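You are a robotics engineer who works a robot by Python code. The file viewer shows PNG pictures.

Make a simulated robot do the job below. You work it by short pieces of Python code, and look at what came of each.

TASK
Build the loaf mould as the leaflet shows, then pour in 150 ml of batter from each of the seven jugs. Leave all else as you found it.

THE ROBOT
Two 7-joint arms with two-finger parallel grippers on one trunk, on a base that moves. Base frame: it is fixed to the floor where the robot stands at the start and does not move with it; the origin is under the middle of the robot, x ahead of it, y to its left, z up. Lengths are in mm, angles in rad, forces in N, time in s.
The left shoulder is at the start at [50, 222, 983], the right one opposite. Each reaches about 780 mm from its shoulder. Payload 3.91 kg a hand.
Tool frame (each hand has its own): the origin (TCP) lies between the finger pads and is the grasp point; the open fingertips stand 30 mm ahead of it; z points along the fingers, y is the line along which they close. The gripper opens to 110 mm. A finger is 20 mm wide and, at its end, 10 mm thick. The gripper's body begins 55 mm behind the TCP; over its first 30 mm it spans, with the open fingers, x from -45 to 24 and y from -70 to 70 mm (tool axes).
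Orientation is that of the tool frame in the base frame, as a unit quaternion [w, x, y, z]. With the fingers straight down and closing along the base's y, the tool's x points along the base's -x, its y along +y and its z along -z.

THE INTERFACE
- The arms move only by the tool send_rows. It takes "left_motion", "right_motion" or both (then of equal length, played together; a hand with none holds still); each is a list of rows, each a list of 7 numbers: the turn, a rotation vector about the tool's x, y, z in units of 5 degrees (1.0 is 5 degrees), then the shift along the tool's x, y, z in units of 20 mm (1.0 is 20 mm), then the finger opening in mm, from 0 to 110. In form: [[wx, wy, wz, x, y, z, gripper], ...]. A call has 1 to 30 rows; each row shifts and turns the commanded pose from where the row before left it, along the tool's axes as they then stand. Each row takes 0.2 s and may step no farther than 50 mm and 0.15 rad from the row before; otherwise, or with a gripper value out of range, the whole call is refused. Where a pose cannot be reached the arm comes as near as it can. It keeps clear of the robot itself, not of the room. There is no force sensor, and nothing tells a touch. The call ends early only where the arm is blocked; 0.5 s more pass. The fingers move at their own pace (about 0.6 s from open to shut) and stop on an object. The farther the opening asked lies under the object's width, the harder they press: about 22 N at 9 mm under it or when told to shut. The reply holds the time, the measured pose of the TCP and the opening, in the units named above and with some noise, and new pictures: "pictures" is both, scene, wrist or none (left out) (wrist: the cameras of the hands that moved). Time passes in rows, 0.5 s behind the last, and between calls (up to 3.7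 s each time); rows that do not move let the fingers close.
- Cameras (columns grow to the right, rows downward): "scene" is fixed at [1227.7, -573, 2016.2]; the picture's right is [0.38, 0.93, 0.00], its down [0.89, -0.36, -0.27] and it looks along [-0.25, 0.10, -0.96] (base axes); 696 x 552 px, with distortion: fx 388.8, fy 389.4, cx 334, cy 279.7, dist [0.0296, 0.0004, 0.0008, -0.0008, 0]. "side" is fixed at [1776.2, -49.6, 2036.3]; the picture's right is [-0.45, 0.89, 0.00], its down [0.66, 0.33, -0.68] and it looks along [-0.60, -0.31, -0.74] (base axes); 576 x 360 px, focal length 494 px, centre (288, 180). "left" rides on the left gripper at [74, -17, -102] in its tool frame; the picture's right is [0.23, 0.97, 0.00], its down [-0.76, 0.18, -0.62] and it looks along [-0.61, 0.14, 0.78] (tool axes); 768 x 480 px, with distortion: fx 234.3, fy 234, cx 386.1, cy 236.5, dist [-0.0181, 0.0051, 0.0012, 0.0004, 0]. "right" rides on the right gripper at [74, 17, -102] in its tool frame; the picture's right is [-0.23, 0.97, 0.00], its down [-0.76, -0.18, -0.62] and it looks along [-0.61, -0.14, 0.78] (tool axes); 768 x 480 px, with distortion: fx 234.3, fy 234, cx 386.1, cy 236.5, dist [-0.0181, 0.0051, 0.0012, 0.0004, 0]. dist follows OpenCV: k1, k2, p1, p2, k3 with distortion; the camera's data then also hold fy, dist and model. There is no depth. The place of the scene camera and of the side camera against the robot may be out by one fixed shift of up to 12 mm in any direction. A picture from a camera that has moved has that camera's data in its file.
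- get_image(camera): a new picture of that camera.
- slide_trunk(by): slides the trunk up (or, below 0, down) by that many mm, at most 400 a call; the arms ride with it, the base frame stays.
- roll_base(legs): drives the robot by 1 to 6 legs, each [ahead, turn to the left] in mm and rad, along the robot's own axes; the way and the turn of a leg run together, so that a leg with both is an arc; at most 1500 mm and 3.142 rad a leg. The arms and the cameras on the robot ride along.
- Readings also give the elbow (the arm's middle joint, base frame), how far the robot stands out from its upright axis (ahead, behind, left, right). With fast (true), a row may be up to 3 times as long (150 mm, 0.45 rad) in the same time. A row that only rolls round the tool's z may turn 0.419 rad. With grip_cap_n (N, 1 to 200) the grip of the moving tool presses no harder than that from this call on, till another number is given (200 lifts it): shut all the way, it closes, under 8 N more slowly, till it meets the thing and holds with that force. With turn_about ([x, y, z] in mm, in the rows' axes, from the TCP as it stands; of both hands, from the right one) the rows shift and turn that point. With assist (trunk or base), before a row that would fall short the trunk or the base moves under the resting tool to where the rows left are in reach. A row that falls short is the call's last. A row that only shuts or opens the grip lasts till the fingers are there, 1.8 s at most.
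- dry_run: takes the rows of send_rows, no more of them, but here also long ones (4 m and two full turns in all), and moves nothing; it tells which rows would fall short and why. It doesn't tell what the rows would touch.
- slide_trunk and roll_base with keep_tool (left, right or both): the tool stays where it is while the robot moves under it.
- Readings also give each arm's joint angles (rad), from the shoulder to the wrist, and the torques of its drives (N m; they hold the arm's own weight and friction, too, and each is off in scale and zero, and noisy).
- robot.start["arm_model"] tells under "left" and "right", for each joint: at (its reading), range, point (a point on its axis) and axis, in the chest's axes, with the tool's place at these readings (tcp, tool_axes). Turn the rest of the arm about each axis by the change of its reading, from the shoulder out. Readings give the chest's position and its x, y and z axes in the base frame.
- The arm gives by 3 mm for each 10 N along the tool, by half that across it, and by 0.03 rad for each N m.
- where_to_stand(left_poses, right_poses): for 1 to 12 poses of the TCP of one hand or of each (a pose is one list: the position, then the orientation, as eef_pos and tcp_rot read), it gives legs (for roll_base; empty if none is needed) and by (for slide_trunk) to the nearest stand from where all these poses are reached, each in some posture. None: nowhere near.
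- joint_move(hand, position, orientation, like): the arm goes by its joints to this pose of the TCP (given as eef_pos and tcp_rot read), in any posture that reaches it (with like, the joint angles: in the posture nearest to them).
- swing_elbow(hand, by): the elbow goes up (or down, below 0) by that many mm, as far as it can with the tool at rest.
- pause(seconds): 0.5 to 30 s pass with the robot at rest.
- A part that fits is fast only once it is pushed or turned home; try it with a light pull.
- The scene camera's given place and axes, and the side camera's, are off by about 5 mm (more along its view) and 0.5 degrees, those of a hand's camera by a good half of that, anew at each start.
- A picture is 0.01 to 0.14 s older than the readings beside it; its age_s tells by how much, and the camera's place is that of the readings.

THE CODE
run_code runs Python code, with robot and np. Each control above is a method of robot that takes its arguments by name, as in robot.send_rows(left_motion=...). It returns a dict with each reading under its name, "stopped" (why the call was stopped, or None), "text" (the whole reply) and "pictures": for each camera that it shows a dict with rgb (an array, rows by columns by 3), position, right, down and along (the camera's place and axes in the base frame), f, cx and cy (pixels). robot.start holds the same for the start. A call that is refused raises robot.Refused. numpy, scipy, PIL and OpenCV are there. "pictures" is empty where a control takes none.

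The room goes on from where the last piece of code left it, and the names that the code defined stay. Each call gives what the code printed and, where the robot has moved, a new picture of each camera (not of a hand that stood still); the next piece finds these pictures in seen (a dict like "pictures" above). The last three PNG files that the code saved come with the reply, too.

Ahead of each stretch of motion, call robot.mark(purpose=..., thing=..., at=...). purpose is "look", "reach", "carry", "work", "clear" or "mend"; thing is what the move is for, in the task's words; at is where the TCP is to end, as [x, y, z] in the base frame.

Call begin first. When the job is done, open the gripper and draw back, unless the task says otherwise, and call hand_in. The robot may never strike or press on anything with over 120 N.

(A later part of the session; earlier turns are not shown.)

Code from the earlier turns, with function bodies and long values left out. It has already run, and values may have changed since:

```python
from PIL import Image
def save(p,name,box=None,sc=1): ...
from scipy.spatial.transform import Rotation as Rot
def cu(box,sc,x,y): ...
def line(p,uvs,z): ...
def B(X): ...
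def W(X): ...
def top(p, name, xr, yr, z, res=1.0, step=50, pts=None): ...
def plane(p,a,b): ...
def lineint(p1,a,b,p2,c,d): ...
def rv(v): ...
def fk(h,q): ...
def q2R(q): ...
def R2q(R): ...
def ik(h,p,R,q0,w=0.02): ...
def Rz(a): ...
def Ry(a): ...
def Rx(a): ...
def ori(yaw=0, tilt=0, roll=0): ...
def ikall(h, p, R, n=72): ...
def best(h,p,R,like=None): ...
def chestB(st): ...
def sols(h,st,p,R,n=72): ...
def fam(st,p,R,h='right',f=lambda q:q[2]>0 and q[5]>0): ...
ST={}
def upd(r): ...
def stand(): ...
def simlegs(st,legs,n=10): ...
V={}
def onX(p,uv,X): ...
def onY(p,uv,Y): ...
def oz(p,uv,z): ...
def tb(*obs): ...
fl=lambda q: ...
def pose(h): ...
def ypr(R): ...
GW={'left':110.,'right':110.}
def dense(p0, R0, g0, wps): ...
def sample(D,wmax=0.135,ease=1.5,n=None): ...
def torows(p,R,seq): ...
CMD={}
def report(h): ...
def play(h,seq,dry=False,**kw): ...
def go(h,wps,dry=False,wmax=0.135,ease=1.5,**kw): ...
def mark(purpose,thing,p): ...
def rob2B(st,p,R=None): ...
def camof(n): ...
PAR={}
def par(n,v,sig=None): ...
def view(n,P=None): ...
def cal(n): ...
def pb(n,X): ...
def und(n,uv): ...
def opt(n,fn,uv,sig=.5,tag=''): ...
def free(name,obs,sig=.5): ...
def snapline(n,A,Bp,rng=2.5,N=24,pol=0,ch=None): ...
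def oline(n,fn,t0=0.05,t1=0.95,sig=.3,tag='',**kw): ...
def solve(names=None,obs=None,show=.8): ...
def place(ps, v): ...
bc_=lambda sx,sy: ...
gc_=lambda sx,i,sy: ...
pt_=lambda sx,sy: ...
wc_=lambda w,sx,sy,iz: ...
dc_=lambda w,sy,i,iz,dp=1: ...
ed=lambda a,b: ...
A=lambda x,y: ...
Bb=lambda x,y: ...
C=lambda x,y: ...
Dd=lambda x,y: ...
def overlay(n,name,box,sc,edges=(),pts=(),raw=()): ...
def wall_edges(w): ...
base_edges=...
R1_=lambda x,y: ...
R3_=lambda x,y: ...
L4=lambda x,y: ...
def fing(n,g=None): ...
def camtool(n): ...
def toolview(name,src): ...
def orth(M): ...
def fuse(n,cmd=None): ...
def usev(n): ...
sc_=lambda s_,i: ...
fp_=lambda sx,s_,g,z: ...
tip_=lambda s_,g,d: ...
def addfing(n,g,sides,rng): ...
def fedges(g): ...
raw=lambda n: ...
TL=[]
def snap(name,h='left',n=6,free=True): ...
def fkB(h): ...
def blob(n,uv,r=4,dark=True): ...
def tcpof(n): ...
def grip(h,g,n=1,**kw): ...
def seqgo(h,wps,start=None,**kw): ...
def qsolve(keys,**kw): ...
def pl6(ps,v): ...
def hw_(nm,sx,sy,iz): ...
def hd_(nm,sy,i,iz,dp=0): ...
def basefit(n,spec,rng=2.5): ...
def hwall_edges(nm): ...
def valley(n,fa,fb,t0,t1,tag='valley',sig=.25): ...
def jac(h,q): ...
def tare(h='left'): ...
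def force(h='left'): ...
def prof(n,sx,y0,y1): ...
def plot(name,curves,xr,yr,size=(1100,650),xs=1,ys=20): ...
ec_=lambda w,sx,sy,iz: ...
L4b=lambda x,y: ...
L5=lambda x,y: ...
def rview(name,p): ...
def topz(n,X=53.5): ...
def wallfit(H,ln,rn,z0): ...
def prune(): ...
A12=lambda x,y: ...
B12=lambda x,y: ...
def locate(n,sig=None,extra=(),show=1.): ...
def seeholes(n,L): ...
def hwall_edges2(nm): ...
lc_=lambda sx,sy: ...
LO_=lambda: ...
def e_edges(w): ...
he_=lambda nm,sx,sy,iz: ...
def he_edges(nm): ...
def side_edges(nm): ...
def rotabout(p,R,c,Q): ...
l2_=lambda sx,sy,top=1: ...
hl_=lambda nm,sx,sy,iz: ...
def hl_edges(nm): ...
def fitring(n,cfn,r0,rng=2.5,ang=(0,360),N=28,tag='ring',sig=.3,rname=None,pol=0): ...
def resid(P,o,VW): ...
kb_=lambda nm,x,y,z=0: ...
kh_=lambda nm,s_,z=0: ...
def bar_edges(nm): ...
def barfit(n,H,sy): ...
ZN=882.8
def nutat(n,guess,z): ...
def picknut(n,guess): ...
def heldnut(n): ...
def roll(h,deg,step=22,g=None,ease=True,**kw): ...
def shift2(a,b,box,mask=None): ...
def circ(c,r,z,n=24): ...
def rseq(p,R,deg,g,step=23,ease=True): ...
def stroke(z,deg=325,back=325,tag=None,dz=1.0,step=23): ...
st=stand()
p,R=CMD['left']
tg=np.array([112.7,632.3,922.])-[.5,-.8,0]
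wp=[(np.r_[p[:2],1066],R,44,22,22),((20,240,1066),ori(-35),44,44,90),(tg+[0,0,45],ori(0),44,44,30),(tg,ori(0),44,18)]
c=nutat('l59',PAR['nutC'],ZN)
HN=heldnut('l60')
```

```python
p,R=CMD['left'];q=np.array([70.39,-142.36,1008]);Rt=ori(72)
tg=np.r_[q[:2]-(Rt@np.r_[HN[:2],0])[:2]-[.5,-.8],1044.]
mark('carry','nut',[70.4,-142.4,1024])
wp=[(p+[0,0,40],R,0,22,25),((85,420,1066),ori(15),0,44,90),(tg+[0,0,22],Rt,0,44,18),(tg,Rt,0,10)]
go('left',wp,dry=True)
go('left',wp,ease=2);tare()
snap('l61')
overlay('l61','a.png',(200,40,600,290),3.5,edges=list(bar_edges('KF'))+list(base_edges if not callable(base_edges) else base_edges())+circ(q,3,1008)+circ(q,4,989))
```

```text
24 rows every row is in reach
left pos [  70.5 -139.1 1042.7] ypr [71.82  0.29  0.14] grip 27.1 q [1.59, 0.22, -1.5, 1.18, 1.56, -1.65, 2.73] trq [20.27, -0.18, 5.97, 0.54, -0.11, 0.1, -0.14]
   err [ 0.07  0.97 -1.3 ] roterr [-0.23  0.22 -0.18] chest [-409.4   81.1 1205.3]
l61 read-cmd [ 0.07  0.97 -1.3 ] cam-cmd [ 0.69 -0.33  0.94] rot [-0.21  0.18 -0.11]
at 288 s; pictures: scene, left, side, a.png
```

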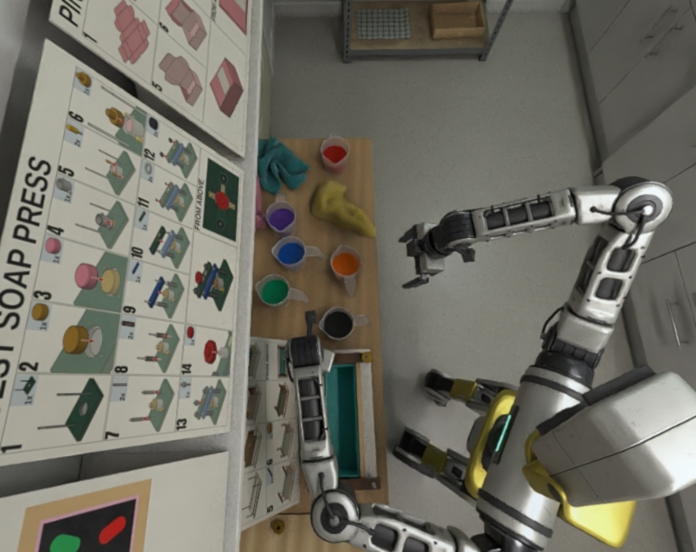

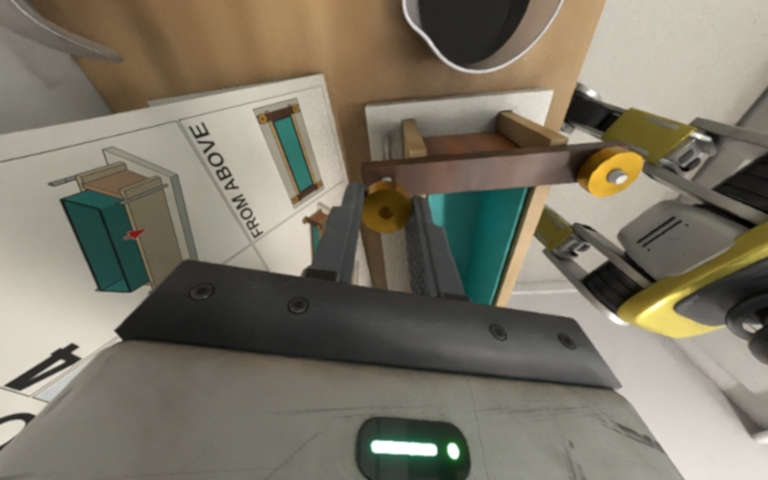

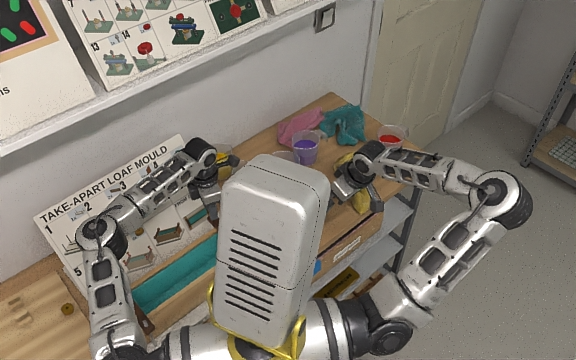

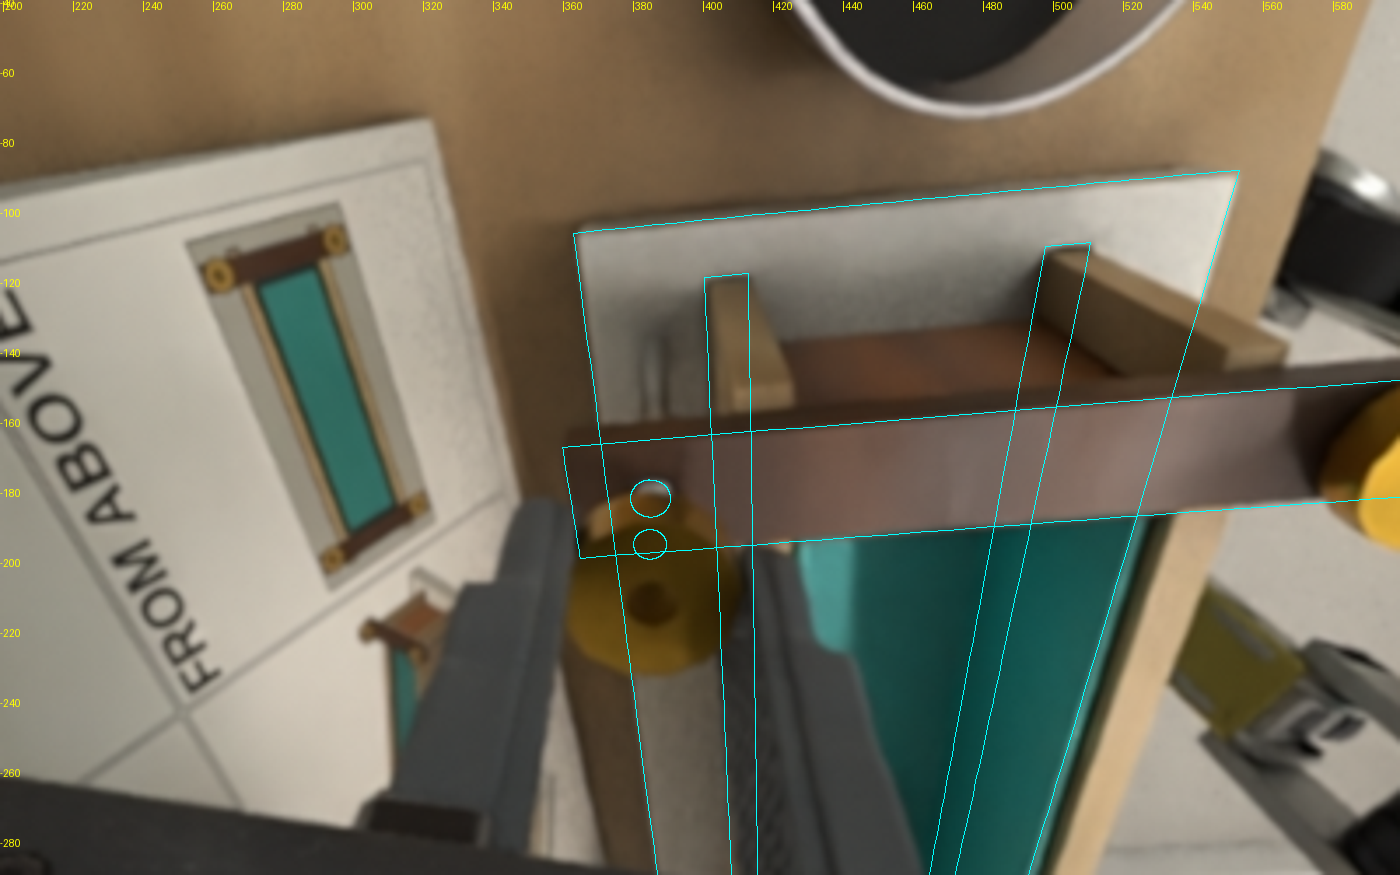

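```python
n='l61'
basefit(n,[('be',-1,0,.04,.96),('b',1,0,.01,.12),('b',-1,0,.005,.045)],rng=3)
uv=pb(n,pt_(-1,-1)(PAR))[0];print(uv)
oline(n,bar_edges('KF')[1],.3,.75,rng=2.5,tag='bar')
t,Rt=locate(n,sig=1.5)
print('nut',t+Rt@np.r_[HN[:2],32],'post',q)
overlay('l61','a.png',(350,80,660,240),4.5,edges=list(bar_edges('KF'))+list(base_edges if not callable(base_edges) else base_edges())+circ(q,3,1008)+circ(q,4,989)+circ(q,4,883)+circ(pt_(-1,-1)(PAR),3,1008))
```

```text
[619.17 177.55]
l61 tcp [  71.38 -140.23 1044.72] [71.96  0.27 -0.  ] minus cmd [ 0.96 -0.17  0.72] [-0.26  0.08 -0.04]
nut [  70.81 -141.87 1012.73] post [  70.39 -142.36 1008.  ]
at 288 s; pictures: a.png
```

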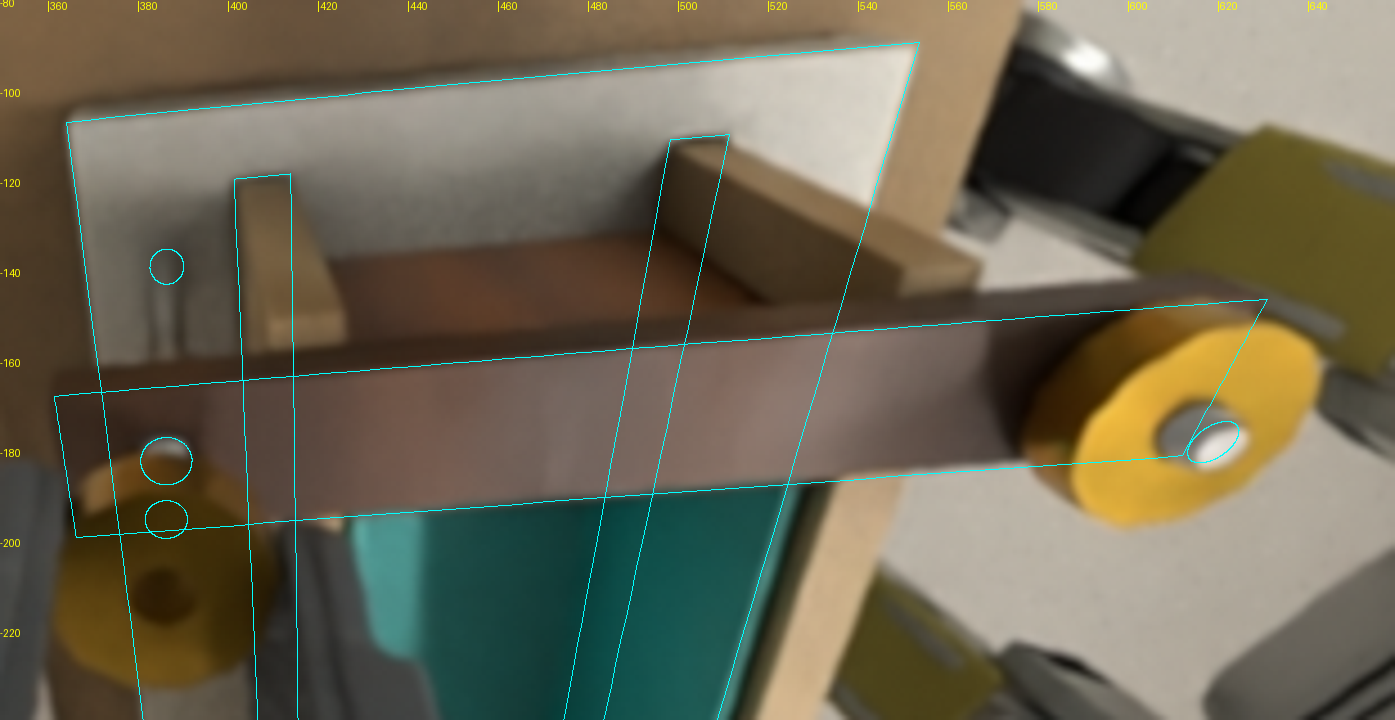

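```python
p,R=CMD['left'];c=p+R@np.r_[HN[:2],0]+[-.4,-.2,0];Rt=ori(77)
def at(z,R=Rt): return np.r_[(c-R@np.r_[HN[:2],0])[:2],z]
mark('work','nut',[70.4,-142.4,1022])
r=play('left',[(at(1042),Rt,0),(at(1039),Rt,0),(at(1036),Rt,0),(at(1034),Rt,0)]);F,_=force()
if F[2]>-7:
    r=play('left',[(at(1031),Rt,0),(at(1027),Rt,0),(at(1024),Rt,0),(at(1022),Rt,0)]);F,_=force()
snap('l62',free=False);save(V['l62'],'a.png',(320,150,460,270),7)
print(ST["left joints allow a turn about the tool's z of"])
```

```text
left pos [  70.2 -139.6 1035.5] ypr [77.22  0.36  0.01] grip 27.1 q [1.57, 0.22, -1.5, 1.18, 1.54, -1.63, 2.82] trq [20.29, 0.36, 6.45, 0.84, -0.04, 0.07, -0.13]
   err [0.28 0.58 1.5 ] roterr [-0.35  0.09  0.22] chest [-409.4   81.2 1205.3]
   hand pushes with N [-1.7  3.7  0.6] Nm [-0.7  -0.23  0.01]
left pos [  70.  -139.9 1025.1] ypr [77.22  0.36  0.01] grip 27.1 q [1.55, 0.22, -1.5, 1.18, 1.53, -1.62, 2.82] trq [17.58, -0.55, 5.01, 0.57, -0.02, 0.06, -0.08]
   err [0.16 0.32 3.1 ] roterr [-0.35  0.09  0.22] chest [-409.7   81.4 1205.4]
   hand pushes with N [-0.4 -0.8 -4.7] Nm [0.15 0.05 0.06]
l62 read-cmd [0.16 0.32 3.1 ] cam-cmd [ 0.91 -1.84  3.28] rot [-0.3   0.16  0.22]
[5.76, -0.175]
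at 290 s; pictures: scene, left, side, a.png
```

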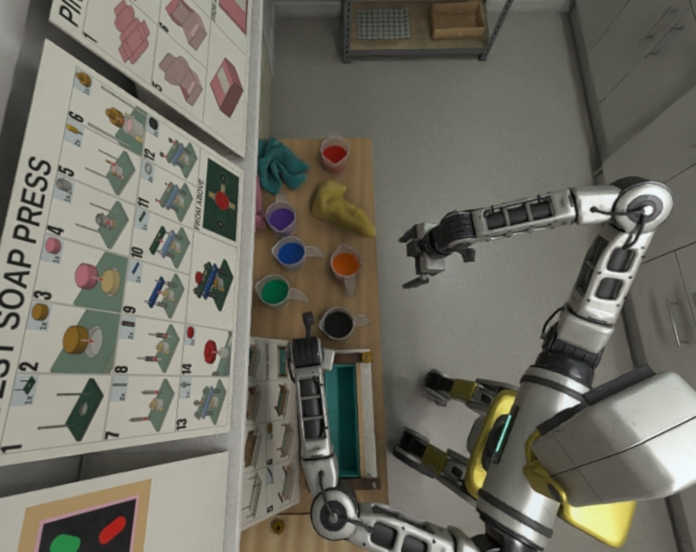

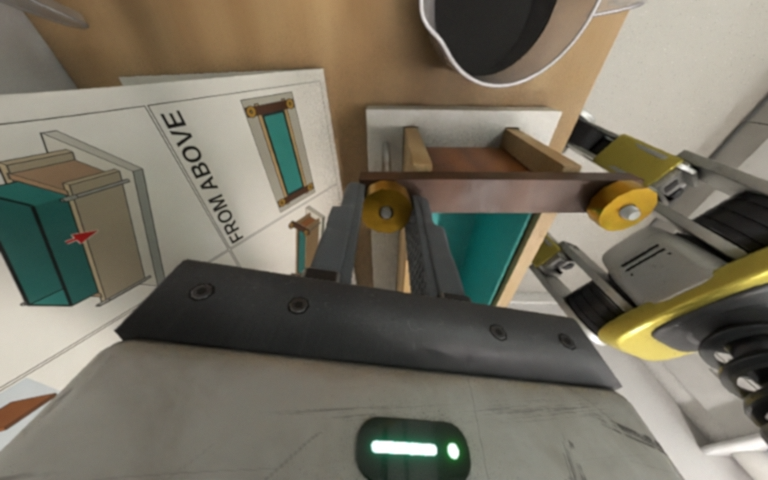

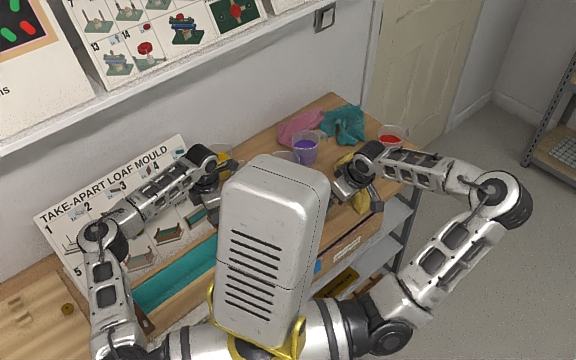

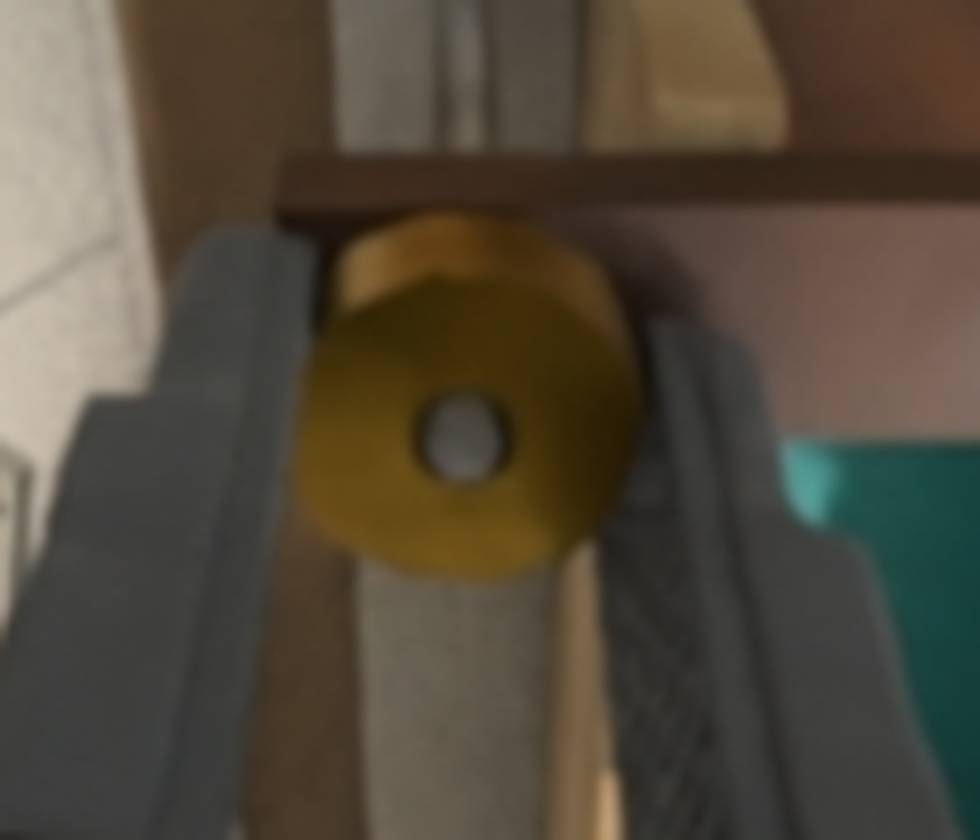

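```python
def rollabout(h,deg,e,step=23):
    p,R=CMD[h];s=rseq(p,R,deg,GW[h],step);e=np.r_[e[:2],0.]
    rows=torows(p,R,s);r=upd(robot.send_rows(**{h+'_motion':rows},turn_about=[float(x) for x in e]))
    R1=s[-1][1];CMD[h]=(p+R@e-R1@e,R1)
    if r['stopped'] or 'short' in r['text']: print('!!',r['text']);report(h);raise RuntimeError('stopped')
    report(h);return r
def stroke(z,xy=None,deg=325,back=325,dz=1.2,step=23):
    p,R=CMD['left'];p2=np.r_[p[:2] if xy is None else xy,z]
    s=[(p,R,42)] if xy is not None else []
    s+=[(p2,R,42)]+rseq(p2,R,-back,42);R=s[-1][1]
    p3=p2-[0,0,dz];R1=R@Rz(7)
    s+=[(p2,R,0),(p3,R1,0)]+rseq(p3,R1,deg-7,0,step=step)
    play('left',s);force();return ST['left_joint torques'][6]
rollabout('left',325,HN);force()
stroke(1024,xy=c[:2])
snap('l63',free=False);save(V['l63'],'a.png',(320,150,460,270),7)
```

```text
left pos [  68.9 -140.8 1022.9] ypr [112.18   0.     0.  ] grip 27.1 q [1.57, 0.22, -1.54, 1.18, 1.56, -1.6, -2.85] trq [17.73, 0.11, 5.23, -0.12, -0.32, -0.28, -0.09]
   err [-0.06 -0.49  0.9 ] roterr [0.   0.   0.18] chest [-412.6   81.3 1204.4]
   hand pushes with N [ 2.4 -2.1 -3.7] Nm [0.75 0.35 0.05]
left pos [  68.3 -141.6 1021.6] ypr [112.07  -0.23   0.11] grip 27.4 q [1.57, 0.22, -1.53, 1.17, 1.56, -1.61, -2.86] trq [19.69, -0.07, 6.66, 1.16, 0.2, 0.1, -0.09]
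   err [-1.16  0.16 -1.2 ] roterr [0.17 0.19 0.07] chest [-410.6   82.6 1204.2]
   hand pushes with N [-3.1  3.9  0.2] Nm [-0.8  -0.23  0.05]
l63 read-cmd [-1.16  0.16 -1.2 ] cam-cmd [ 0.42 -1.83  2.19] rot [0.18 0.15 0.07]
at 302 s; pictures: scene, left, side, a.png
```

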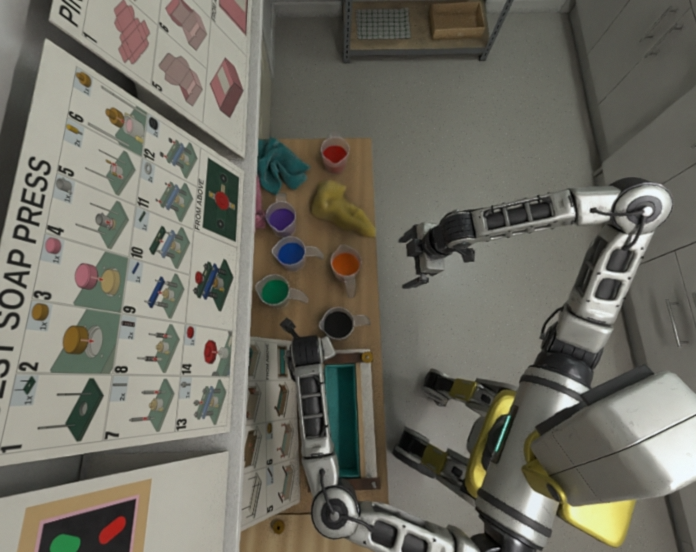

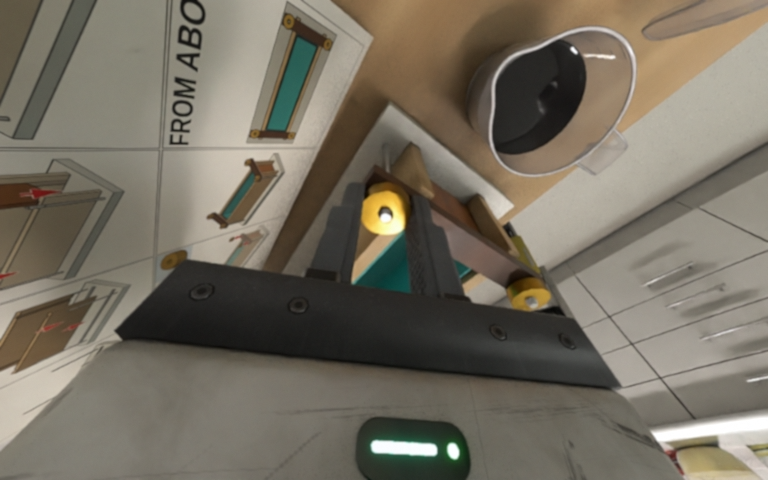

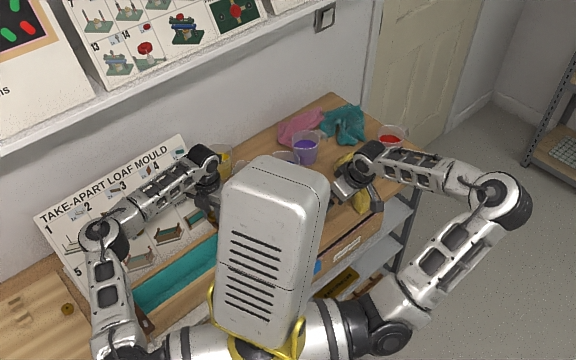

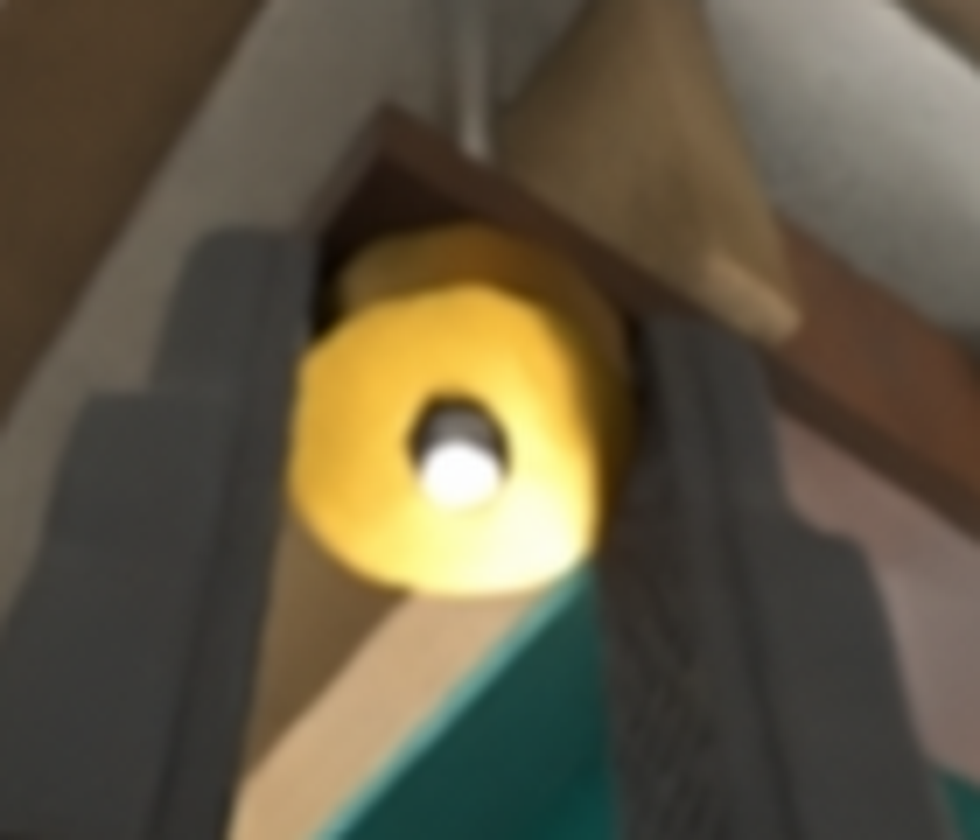

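```python
t=stroke(1023.3)
snap('l64',free=False,n=3)
t=stroke(1022.5,deg=70,back=325,dz=.4,step=16)
snap('l65',free=False,n=3)
M=Image.new('RGB',(1500,500))
for i,n in enumerate(['l63','l64','l65']): M.paste(Image.fromarray(V[n]['rgb']).crop((345,165,425,245)).resize((500,500),Image.BICUBIC),(i*500,0))
M.save('a.png')
```

```text
left pos [  69.4 -142.9 1022.3] ypr [112.3   -0.11  -0.  ] grip 27.2 q [1.56, 0.22, -1.53, 1.17, 1.55, -1.6, -2.85] trq [22.46, -0.21, 6.86, 0.83, 0.07, -0.06, -0.01]
   err [-0.13 -1.17  0.2 ] roterr [0.11 0.04 0.3 ] chest [-410.7   81.2 1205.8]
   hand pushes with N [-1.7  1.5  4.5] Nm [-0.12 -0.14  0.13]
l64 read-cmd [-0.13 -1.17  0.2 ] cam-cmd [ 0.4  -2.06  2.25] rot [0.13 0.   0.27]
left pos [  71.1 -141.6 1023. ] ypr [ 7.07  0.07 -0.09] grip 27.2 q [1.57, 0.22, -1.53, 1.17, 1.55, -1.61, 1.59] trq [17.34, -1.04, 5.32, 1.15, 0.53, -0.21, -0.13]
   err [1.62 0.13 0.9 ] roterr [-0.1   0.06  0.07] chest [-410.1   81.4 1203.3]
   hand pushes with N [-2.4  0.3 -3.8] Nm [0.16 0.24 0.01]
l65 read-cmd [1.62 0.13 0.9 ] cam-cmd [ 1.89 -1.46  3.03] rot [-0.13  0.03  0.03]
at 316 s; pictures: scene, left, side, a.png
```

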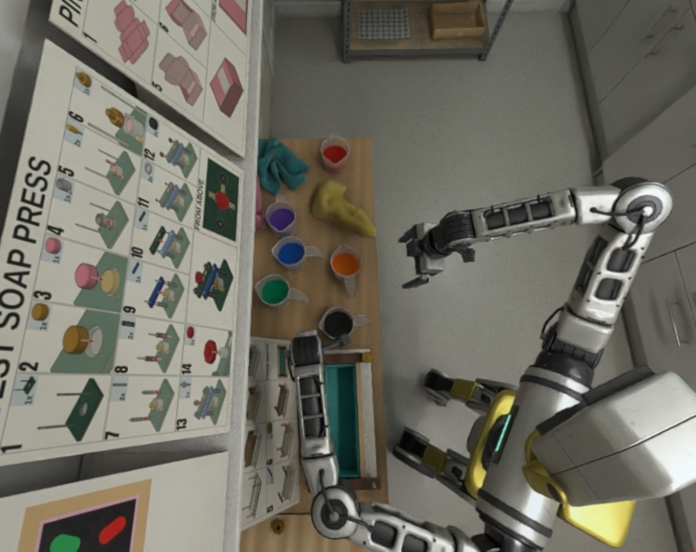

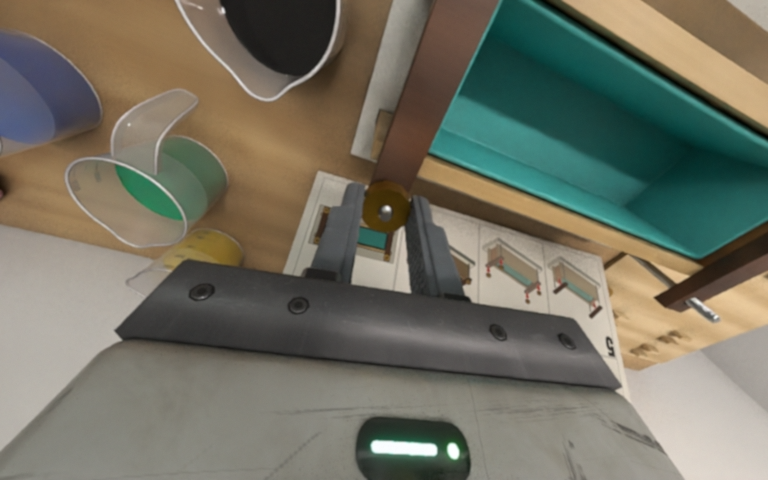

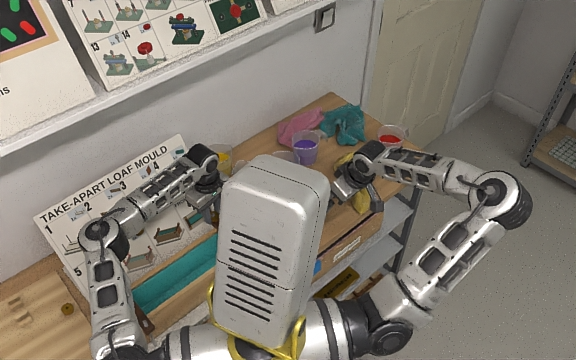

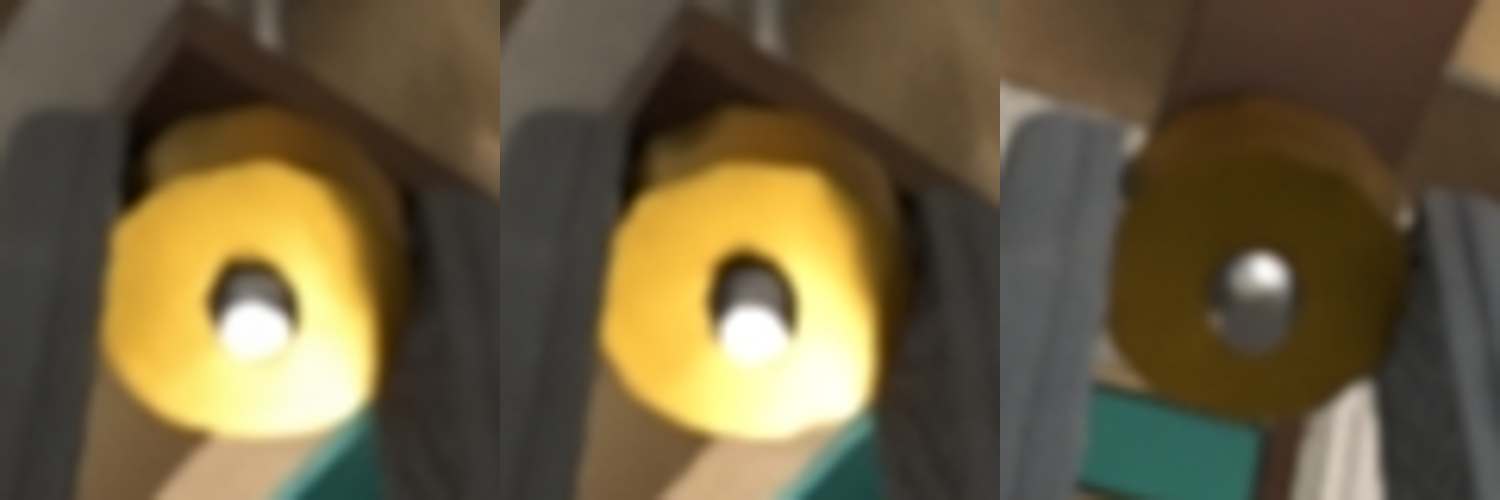

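```python
def snug(maxn=5,deg=35,thr=-.3,tag=None):
    for i in range(maxn):
        p,R=CMD['left'];r=play('left',[(p,R@Rz(deg*x),0) for x in(.35,.75,1)]);t=ST['left_joint torques'][6]
        if tag: snap(tag+str(i),free=False,n=2)
        if t<thr: break
    return i
i=snug(3,40,tag='l66_')
M=Image.new('RGB',(1500,500))
for j in range(i+1): M.paste(Image.fromarray(V['l66_%d'%j]['rgb']).crop((345,165,425,245)).resize((500,500),Image.BICUBIC),(j*500,0))
M.save('a.png')
```

```text
left pos [  71.  -142.1 1022.9] ypr [-32.92   0.04  -0.11] grip 27.2 q [1.57, 0.22, -1.53, 1.17, 1.55, -1.6, 0.9] trq [18.58, -0.01, 5.82, 1.69, 0.52, -0.64, -0.14]
   err [ 1.48 -0.35  0.8 ] roterr [-0.07  0.09  0.08] chest [-410.    81.  1203.6]
l66_0 read-cmd [ 1.48 -0.35  0.8 ] cam-cmd [ 3.38 -1.28  3.07] rot [-0.14  0.05  0.08]
left pos [  69.7 -143.5 1023.9] ypr [-72.86  -0.24  -0.22] grip 27.2 q [1.57, 0.22, -1.53, 1.17, 1.56, -1.6, 0.2] trq [19.22, -0.2, 5.57, 0.46, 0.14, -0.54, -0.18]
   err [ 0.21 -1.79  1.8 ] roterr [-0.29  0.14  0.14] chest [-410.6   80.7 1204.9]
l66_1 read-cmd [ 0.21 -1.79  1.8 ] cam-cmd [ 2.12 -1.78  2.92] rot [-0.3   0.09  0.12]
left pos [  69.3 -143.6 1023.7] ypr [-112.61   -0.27   -0.38] grip 27.2 q [1.57, 0.22, -1.53, 1.17, 1.56, -1.6, -0.5] trq [19.48, 0.82, 5.66, 1.34, 0.19, -0.46, -0.24]
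   err [-0.2  -1.83  1.6 ] roterr [-0.1   0.46  0.39] chest [-410.6   80.7 1204.7]
l66_2 read-cmd [-0.2  -1.83  1.6 ] cam-cmd [ 0.52 -1.49  2.88] rot [-0.09  0.41  0.4 ]
at 319 s; pictures: scene, left, side, a.png
```

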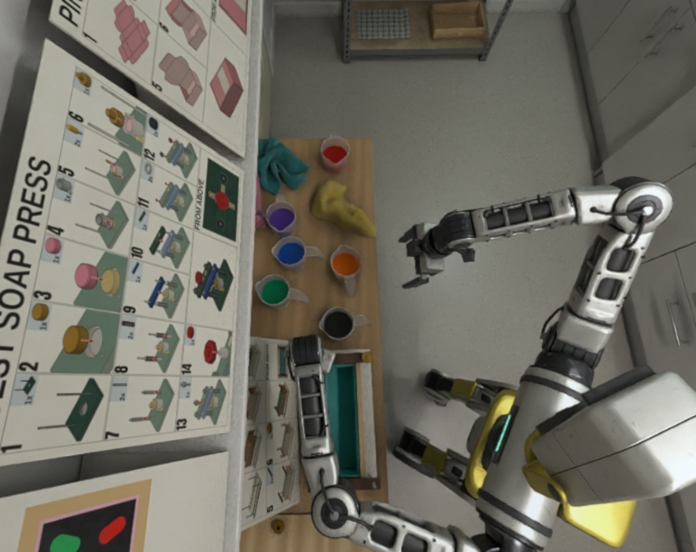

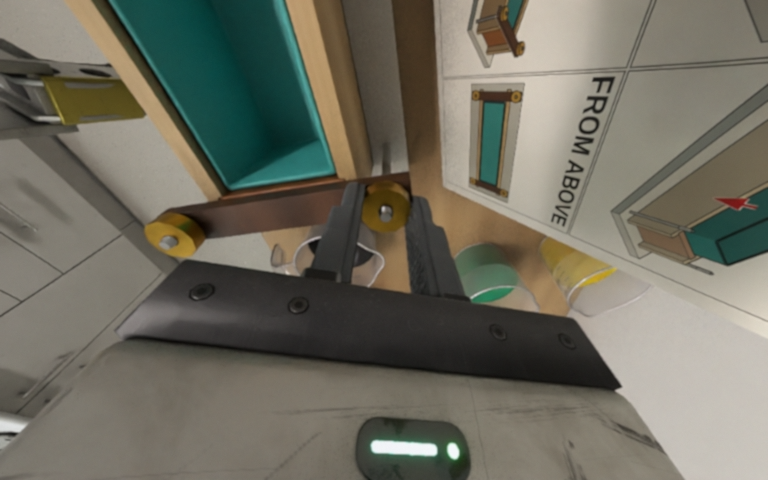

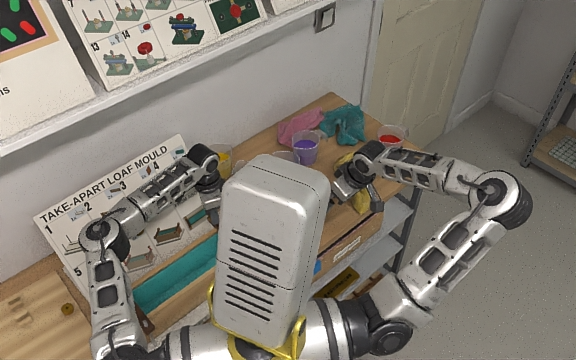

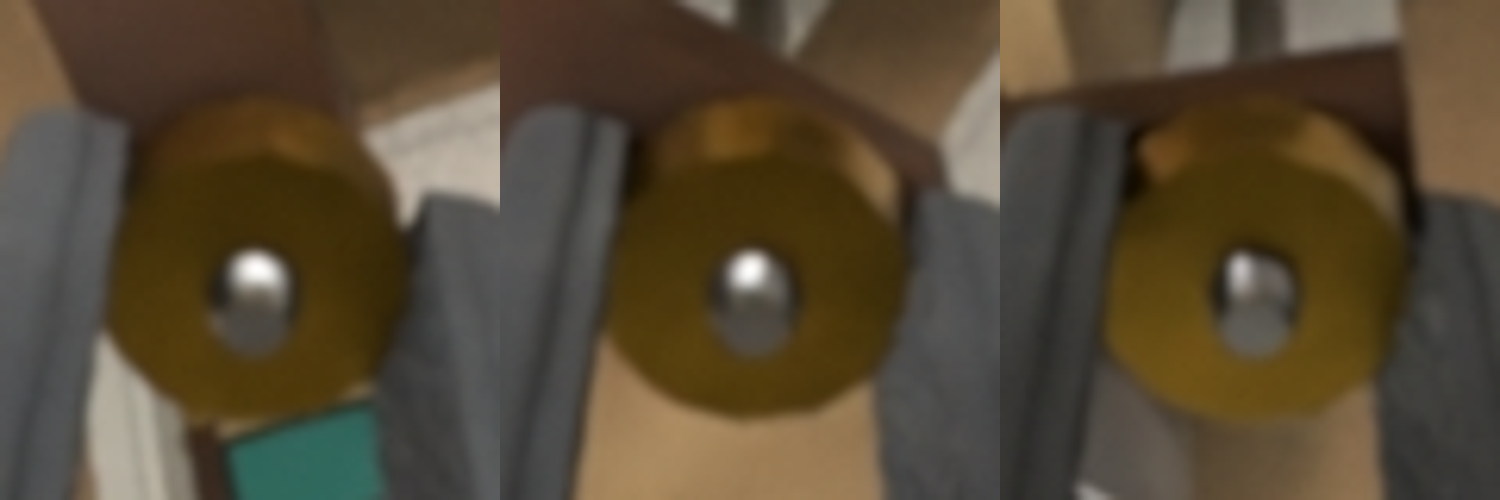

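```python
i=snug(3,40,thr=-.42,tag='l67_')
M=Image.new('RGB',(1500,500))
for j in range(i+1): M.paste(Image.fromarray(V['l67_%d'%j]['rgb']).crop((345,165,425,245)).resize((500,500),Image.BICUBIC),(j*500,0))
M.save('a.png')
```

```text
left pos [  68.4 -143.4 1023.1] ypr [-152.32   -0.25    0.07] grip 27.2 q [1.56, 0.22, -1.51, 1.17, 1.54, -1.61, -1.19] trq [19.48, 0.61, 6.08, 1.6, -0.09, -0.42, -0.4]
   err [-1.13 -1.64  1.  ] roterr [-0.17  0.19  0.68] chest [-410.6   80.7 1204.7]
l67_0 read-cmd [-1.13 -1.64  1.  ] cam-cmd [ 0.96 -1.86  1.78] rot [-0.2   0.19  0.67]
left pos [  69.8 -141.9 1022.4] ypr [167.34  -0.16   0.3 ] grip 29.3 q [1.56, 0.22, -1.52, 1.17, 1.54, -1.61, -1.89] trq [20.75, 0.83, 6.49, 1.17, 0.02, -0.47, -0.16]
   err [ 0.34 -0.14  0.3 ] roterr [-0.26  0.23  0.34] chest [-410.4   80.5 1205.2]
l67_1 read-cmd [ 0.34 -0.14  0.3 ] cam-cmd [ 0.66 -1.74  2.33] rot [-0.16  0.28  0.27]
left pos [  69.1 -141.5 1023.5] ypr [127.49   0.02  -0.11] grip 29.2 q [1.56, 0.22, -1.53, 1.18, 1.55, -1.6, -2.58] trq [21.09, -0.83, 5.91, 0.6, -0.08, -0.05, -0.12]
   err [-0.34  0.25  1.4 ] roterr [ 0.06 -0.1   0.49] chest [-411.9   80.9 1204.9]
l67_2 read-cmd [-0.34  0.25  1.4 ] cam-cmd [-1.27 -1.05  1.58] rot [ 0.07 -0.05  0.48]
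at 322 s; pictures: scene, left, side, a.png
```

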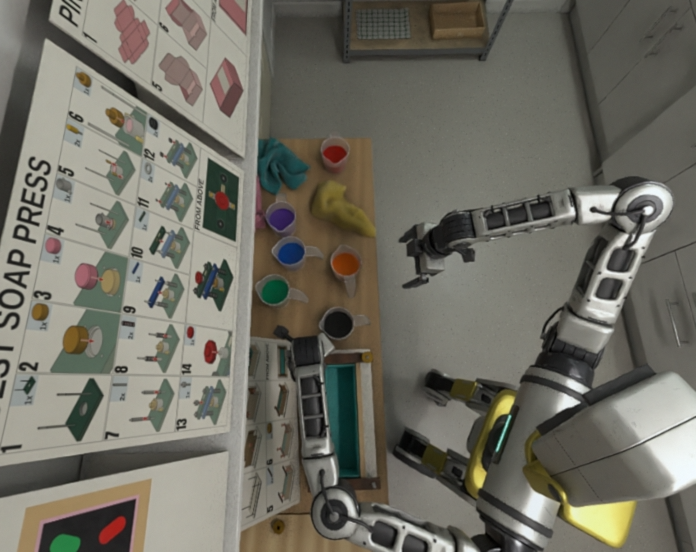

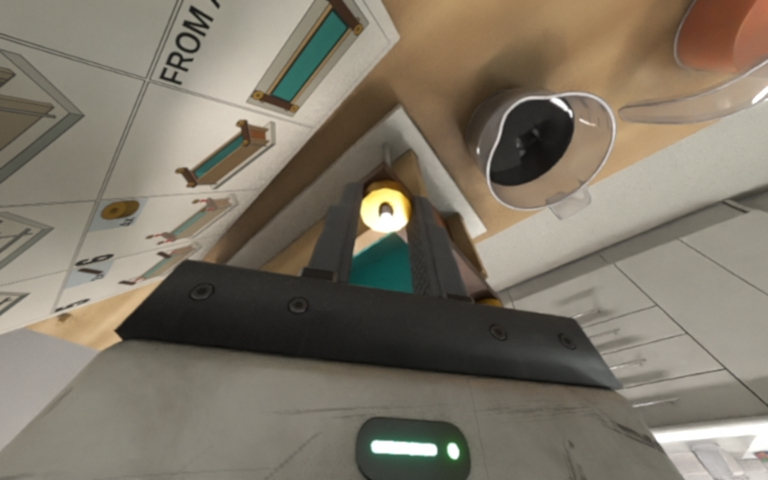

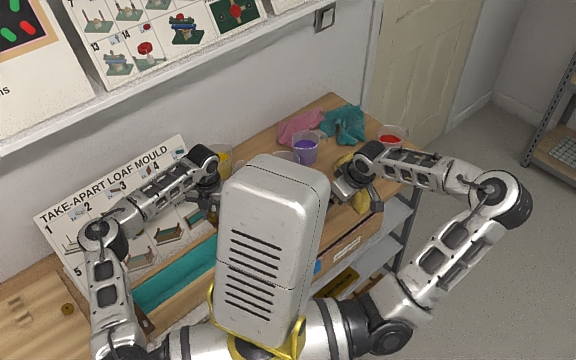

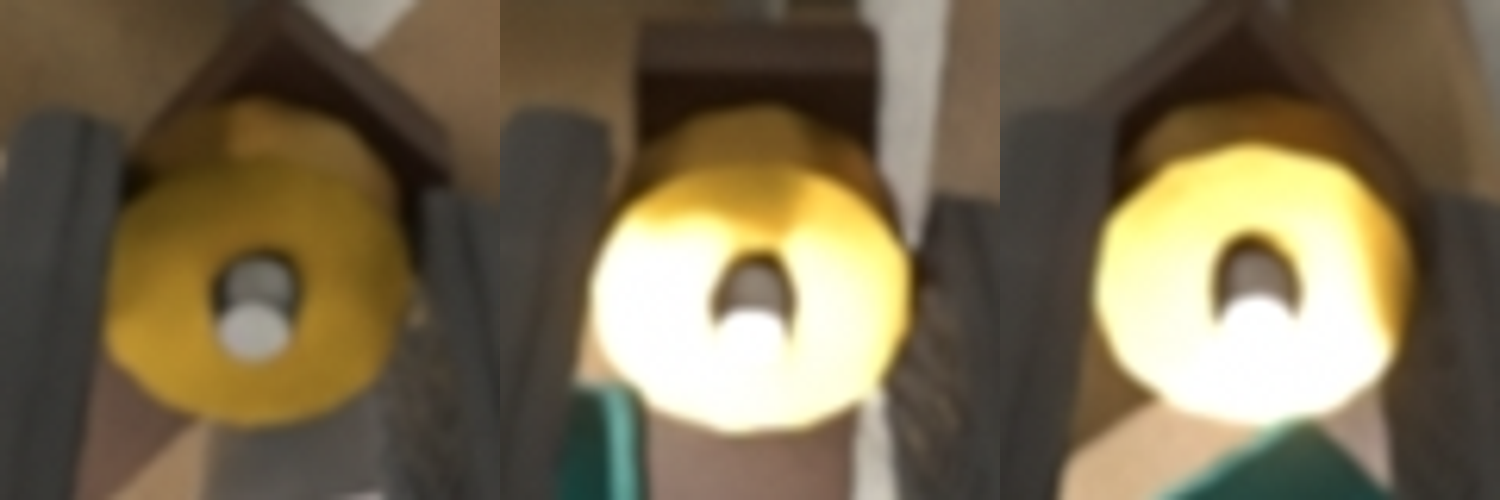

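```python
def hop(xy,z,yaw_turn,up=1046):
    # open, lift, cross to the other nut and sink round it, turning back all the way
    p,R=CMD['left'];t=np.r_[xy,z];a=min(abs(yaw_turn),70)*np.sign(yaw_turn);Rs=[R@Rz(-a*x) for x in(.17,.83,1)]
    s=[(p,R,44)]+seqgo('left',[(np.r_[p[:2],up+4],Rs[0],44,16,14),(np.r_[xy,up+4],Rs[1],44,40,14),(t,Rs[2],44,14)],start=(p,R,44),wmax=.145,ease=1)
    if abs(yaw_turn-a)>1: s+=rseq(t,Rs[2],-(yaw_turn-a),44)
    return s
mark('reach','nut',[-71.6,-142.5,1022.5])
s=hop((-72.43,-142.04),1022.5,205)
print(len(s),[(x[0].round(0).tolist(),ypr(x[1])[0].round()) for x in s])
play('left',s);tare()
snap('l68',n=4);save(V['l68'],'a.png',(320,150,460,270),7)
print(ST["left joints allow a turn about the tool's z of"])
```

```text
18 [([69.0, -142.0, 1022.0], np.float64(127.0)), ([69.0, -142.0, 1030.0], np.float64(130.0)), ([67.0, -142.0, 1046.0], np.float64(138.0)), ([47.0, -142.0, 1050.0], np.float64(146.0)), ([22.0, -142.0, 1050.0], np.float64(154.0)), ([-3.0, -142.0, 1050.0], np.float64(163.0)), ([-29.0, -142.0, 1050.0], np.float64(171.0)), ([-54.0, -142.0, 1050.0], np.float64(179.0)), ([-71.0, -142.0, 1044.0], np.float64(-173.0)), ([-72.0, -142.0, 1029.0], np.float64(-166.0)), ([-72.0, -142.0, 1022.0], np.float64(-163.0)), ([-72.0, -142.0, 1022.0], np.float64(-150.0)), ([-72.0, -142.0, 1022.0], np.float64(-128.0)), ([-72.0, -142.0, 1022.0], np.float64(-106.0)), ([-72.0, -142.0, 1022.0], np.float64(-85.0)), ([-72.0, -142.0, 1022.0], np.float64(-63.0)), ([-72.0, -142.0, 1022.0], np.float64(-41.0)), ([-72.0, -142.0, 1022.0], np.float64(-28.0))]
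left pos [ -72.2 -143.  1023.5] ypr [-27.81  -0.04   0.11] grip 44.1 q [1.59, 0.18, -1.57, 1.62, 1.59, -1.58, 1.47] trq [17.21, -0.53, 7.52, 0.16, 0.0, -0.02, -0.05]
   err [ 0.19 -1.    1.  ] roterr [ 0.08 -0.09  0.19] chest [-411.3   81.1 1204.3]
l68 read-cmd [ 0.19 -1.    1.  ] cam-cmd [ 0.85 -1.14  1.92] rot [ 0.03 -0.09  0.19]
[4.363, -1.571]
at 327 s; pictures: scene, left, side, a.png
```

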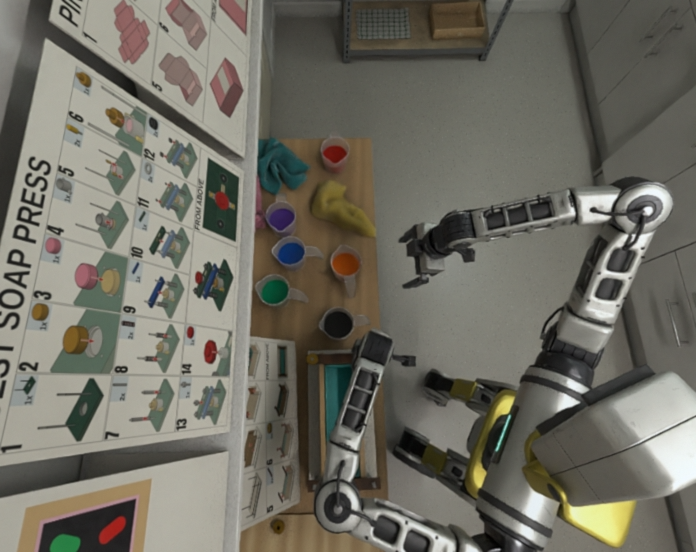

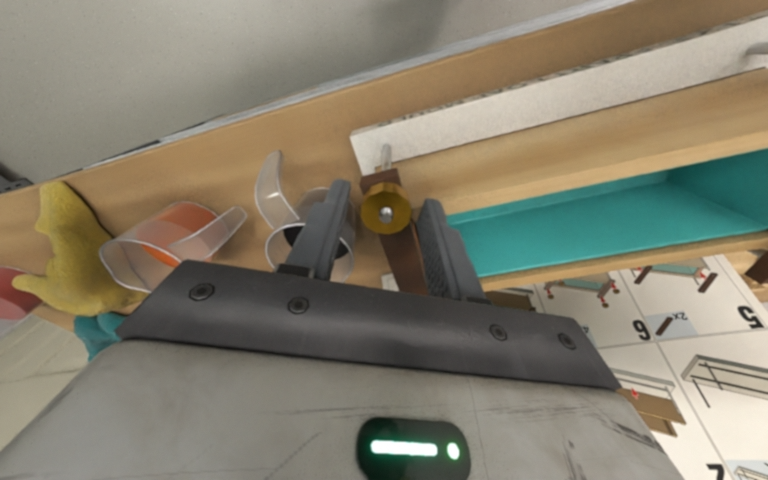

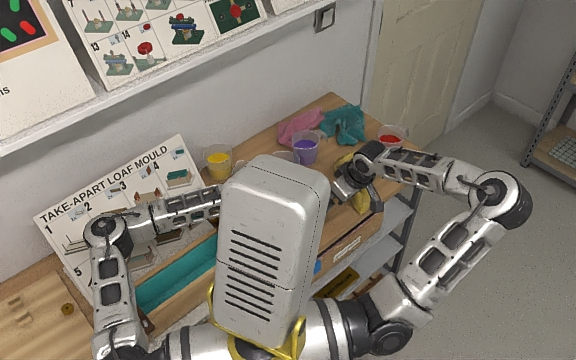

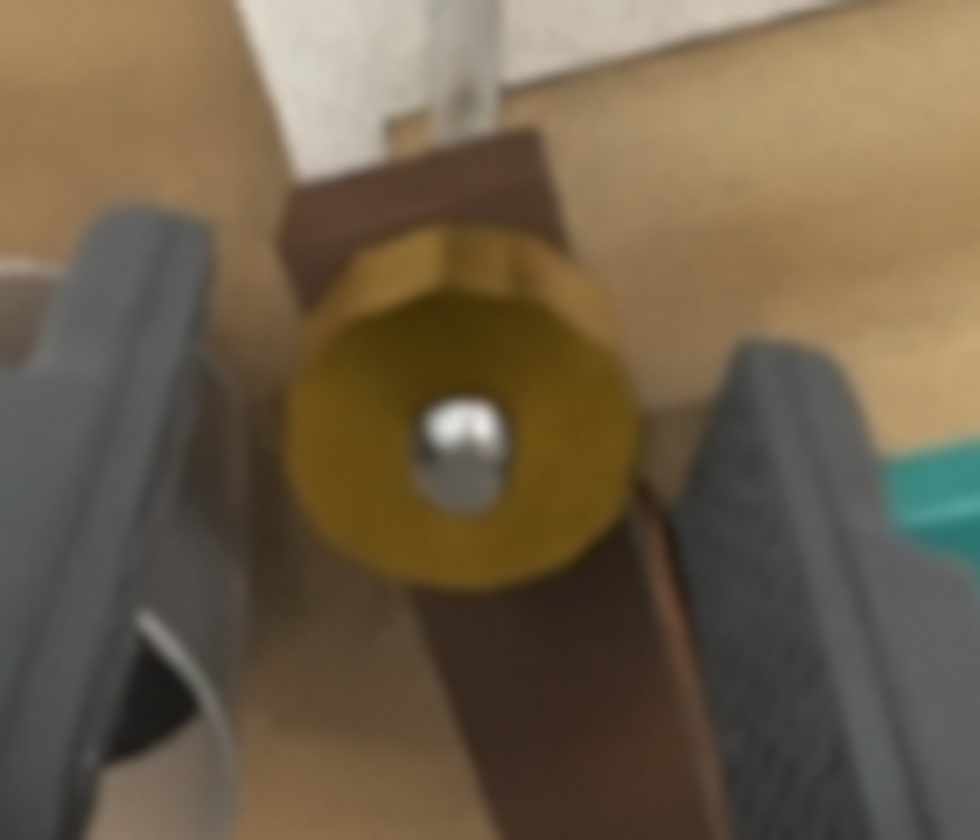

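```python
def tighten(first=110,maxn=4,deg=32,thr=-.34,close=True):
    p,R=CMD['left'];s=([(p,R,0)] if close else [])+rseq(p,R,first,0,step=19)
    play('left',s);w0=ST['left_gripper_width'];t=ST['left_joint torques'][6];T=[(first,t,w0)]
    for i in range(maxn):
        if t<thr or abs(ST['left_gripper_width']-w0)>.8 or ST["left joints allow a turn about the tool's z of"][0]<np.radians(deg): break
        p,R=CMD['left'];play('left',[(p,R@Rz(deg*x),0) for x in(.5,1)]);t=ST['left_joint torques'][6];T.append((first+deg*(i+1),t,ST['left_gripper_width']))
    print(T)
mark('work','nut',[-71.6,-142.5,1022.5])
tighten()
snap('l69',n=3,free=False);save(V['l69'],'a.png',(320,150,460,270),7)
```

```text
left pos [ -72.5 -142.9 1023.7] ypr [-137.27   -0.13   -0.19] grip 28.1 q [1.59, 0.18, -1.56, 1.61, 1.59, -1.58, -0.44] trq [17.66, -0.15, 7.42, -0.26, -0.58, -0.05, -0.39]
   err [-0.07 -0.88  1.2 ] roterr [0.05 0.22 0.73] chest [-410.8   82.  1202.9]
[(110, -0.39, 28.1)]
l69 read-cmd [-0.07 -0.88  1.2 ] cam-cmd [-0.15 -1.31  2.13] rot [-0.04  0.3   0.72]
at 329 s; pictures: scene, left, side, a.png
```

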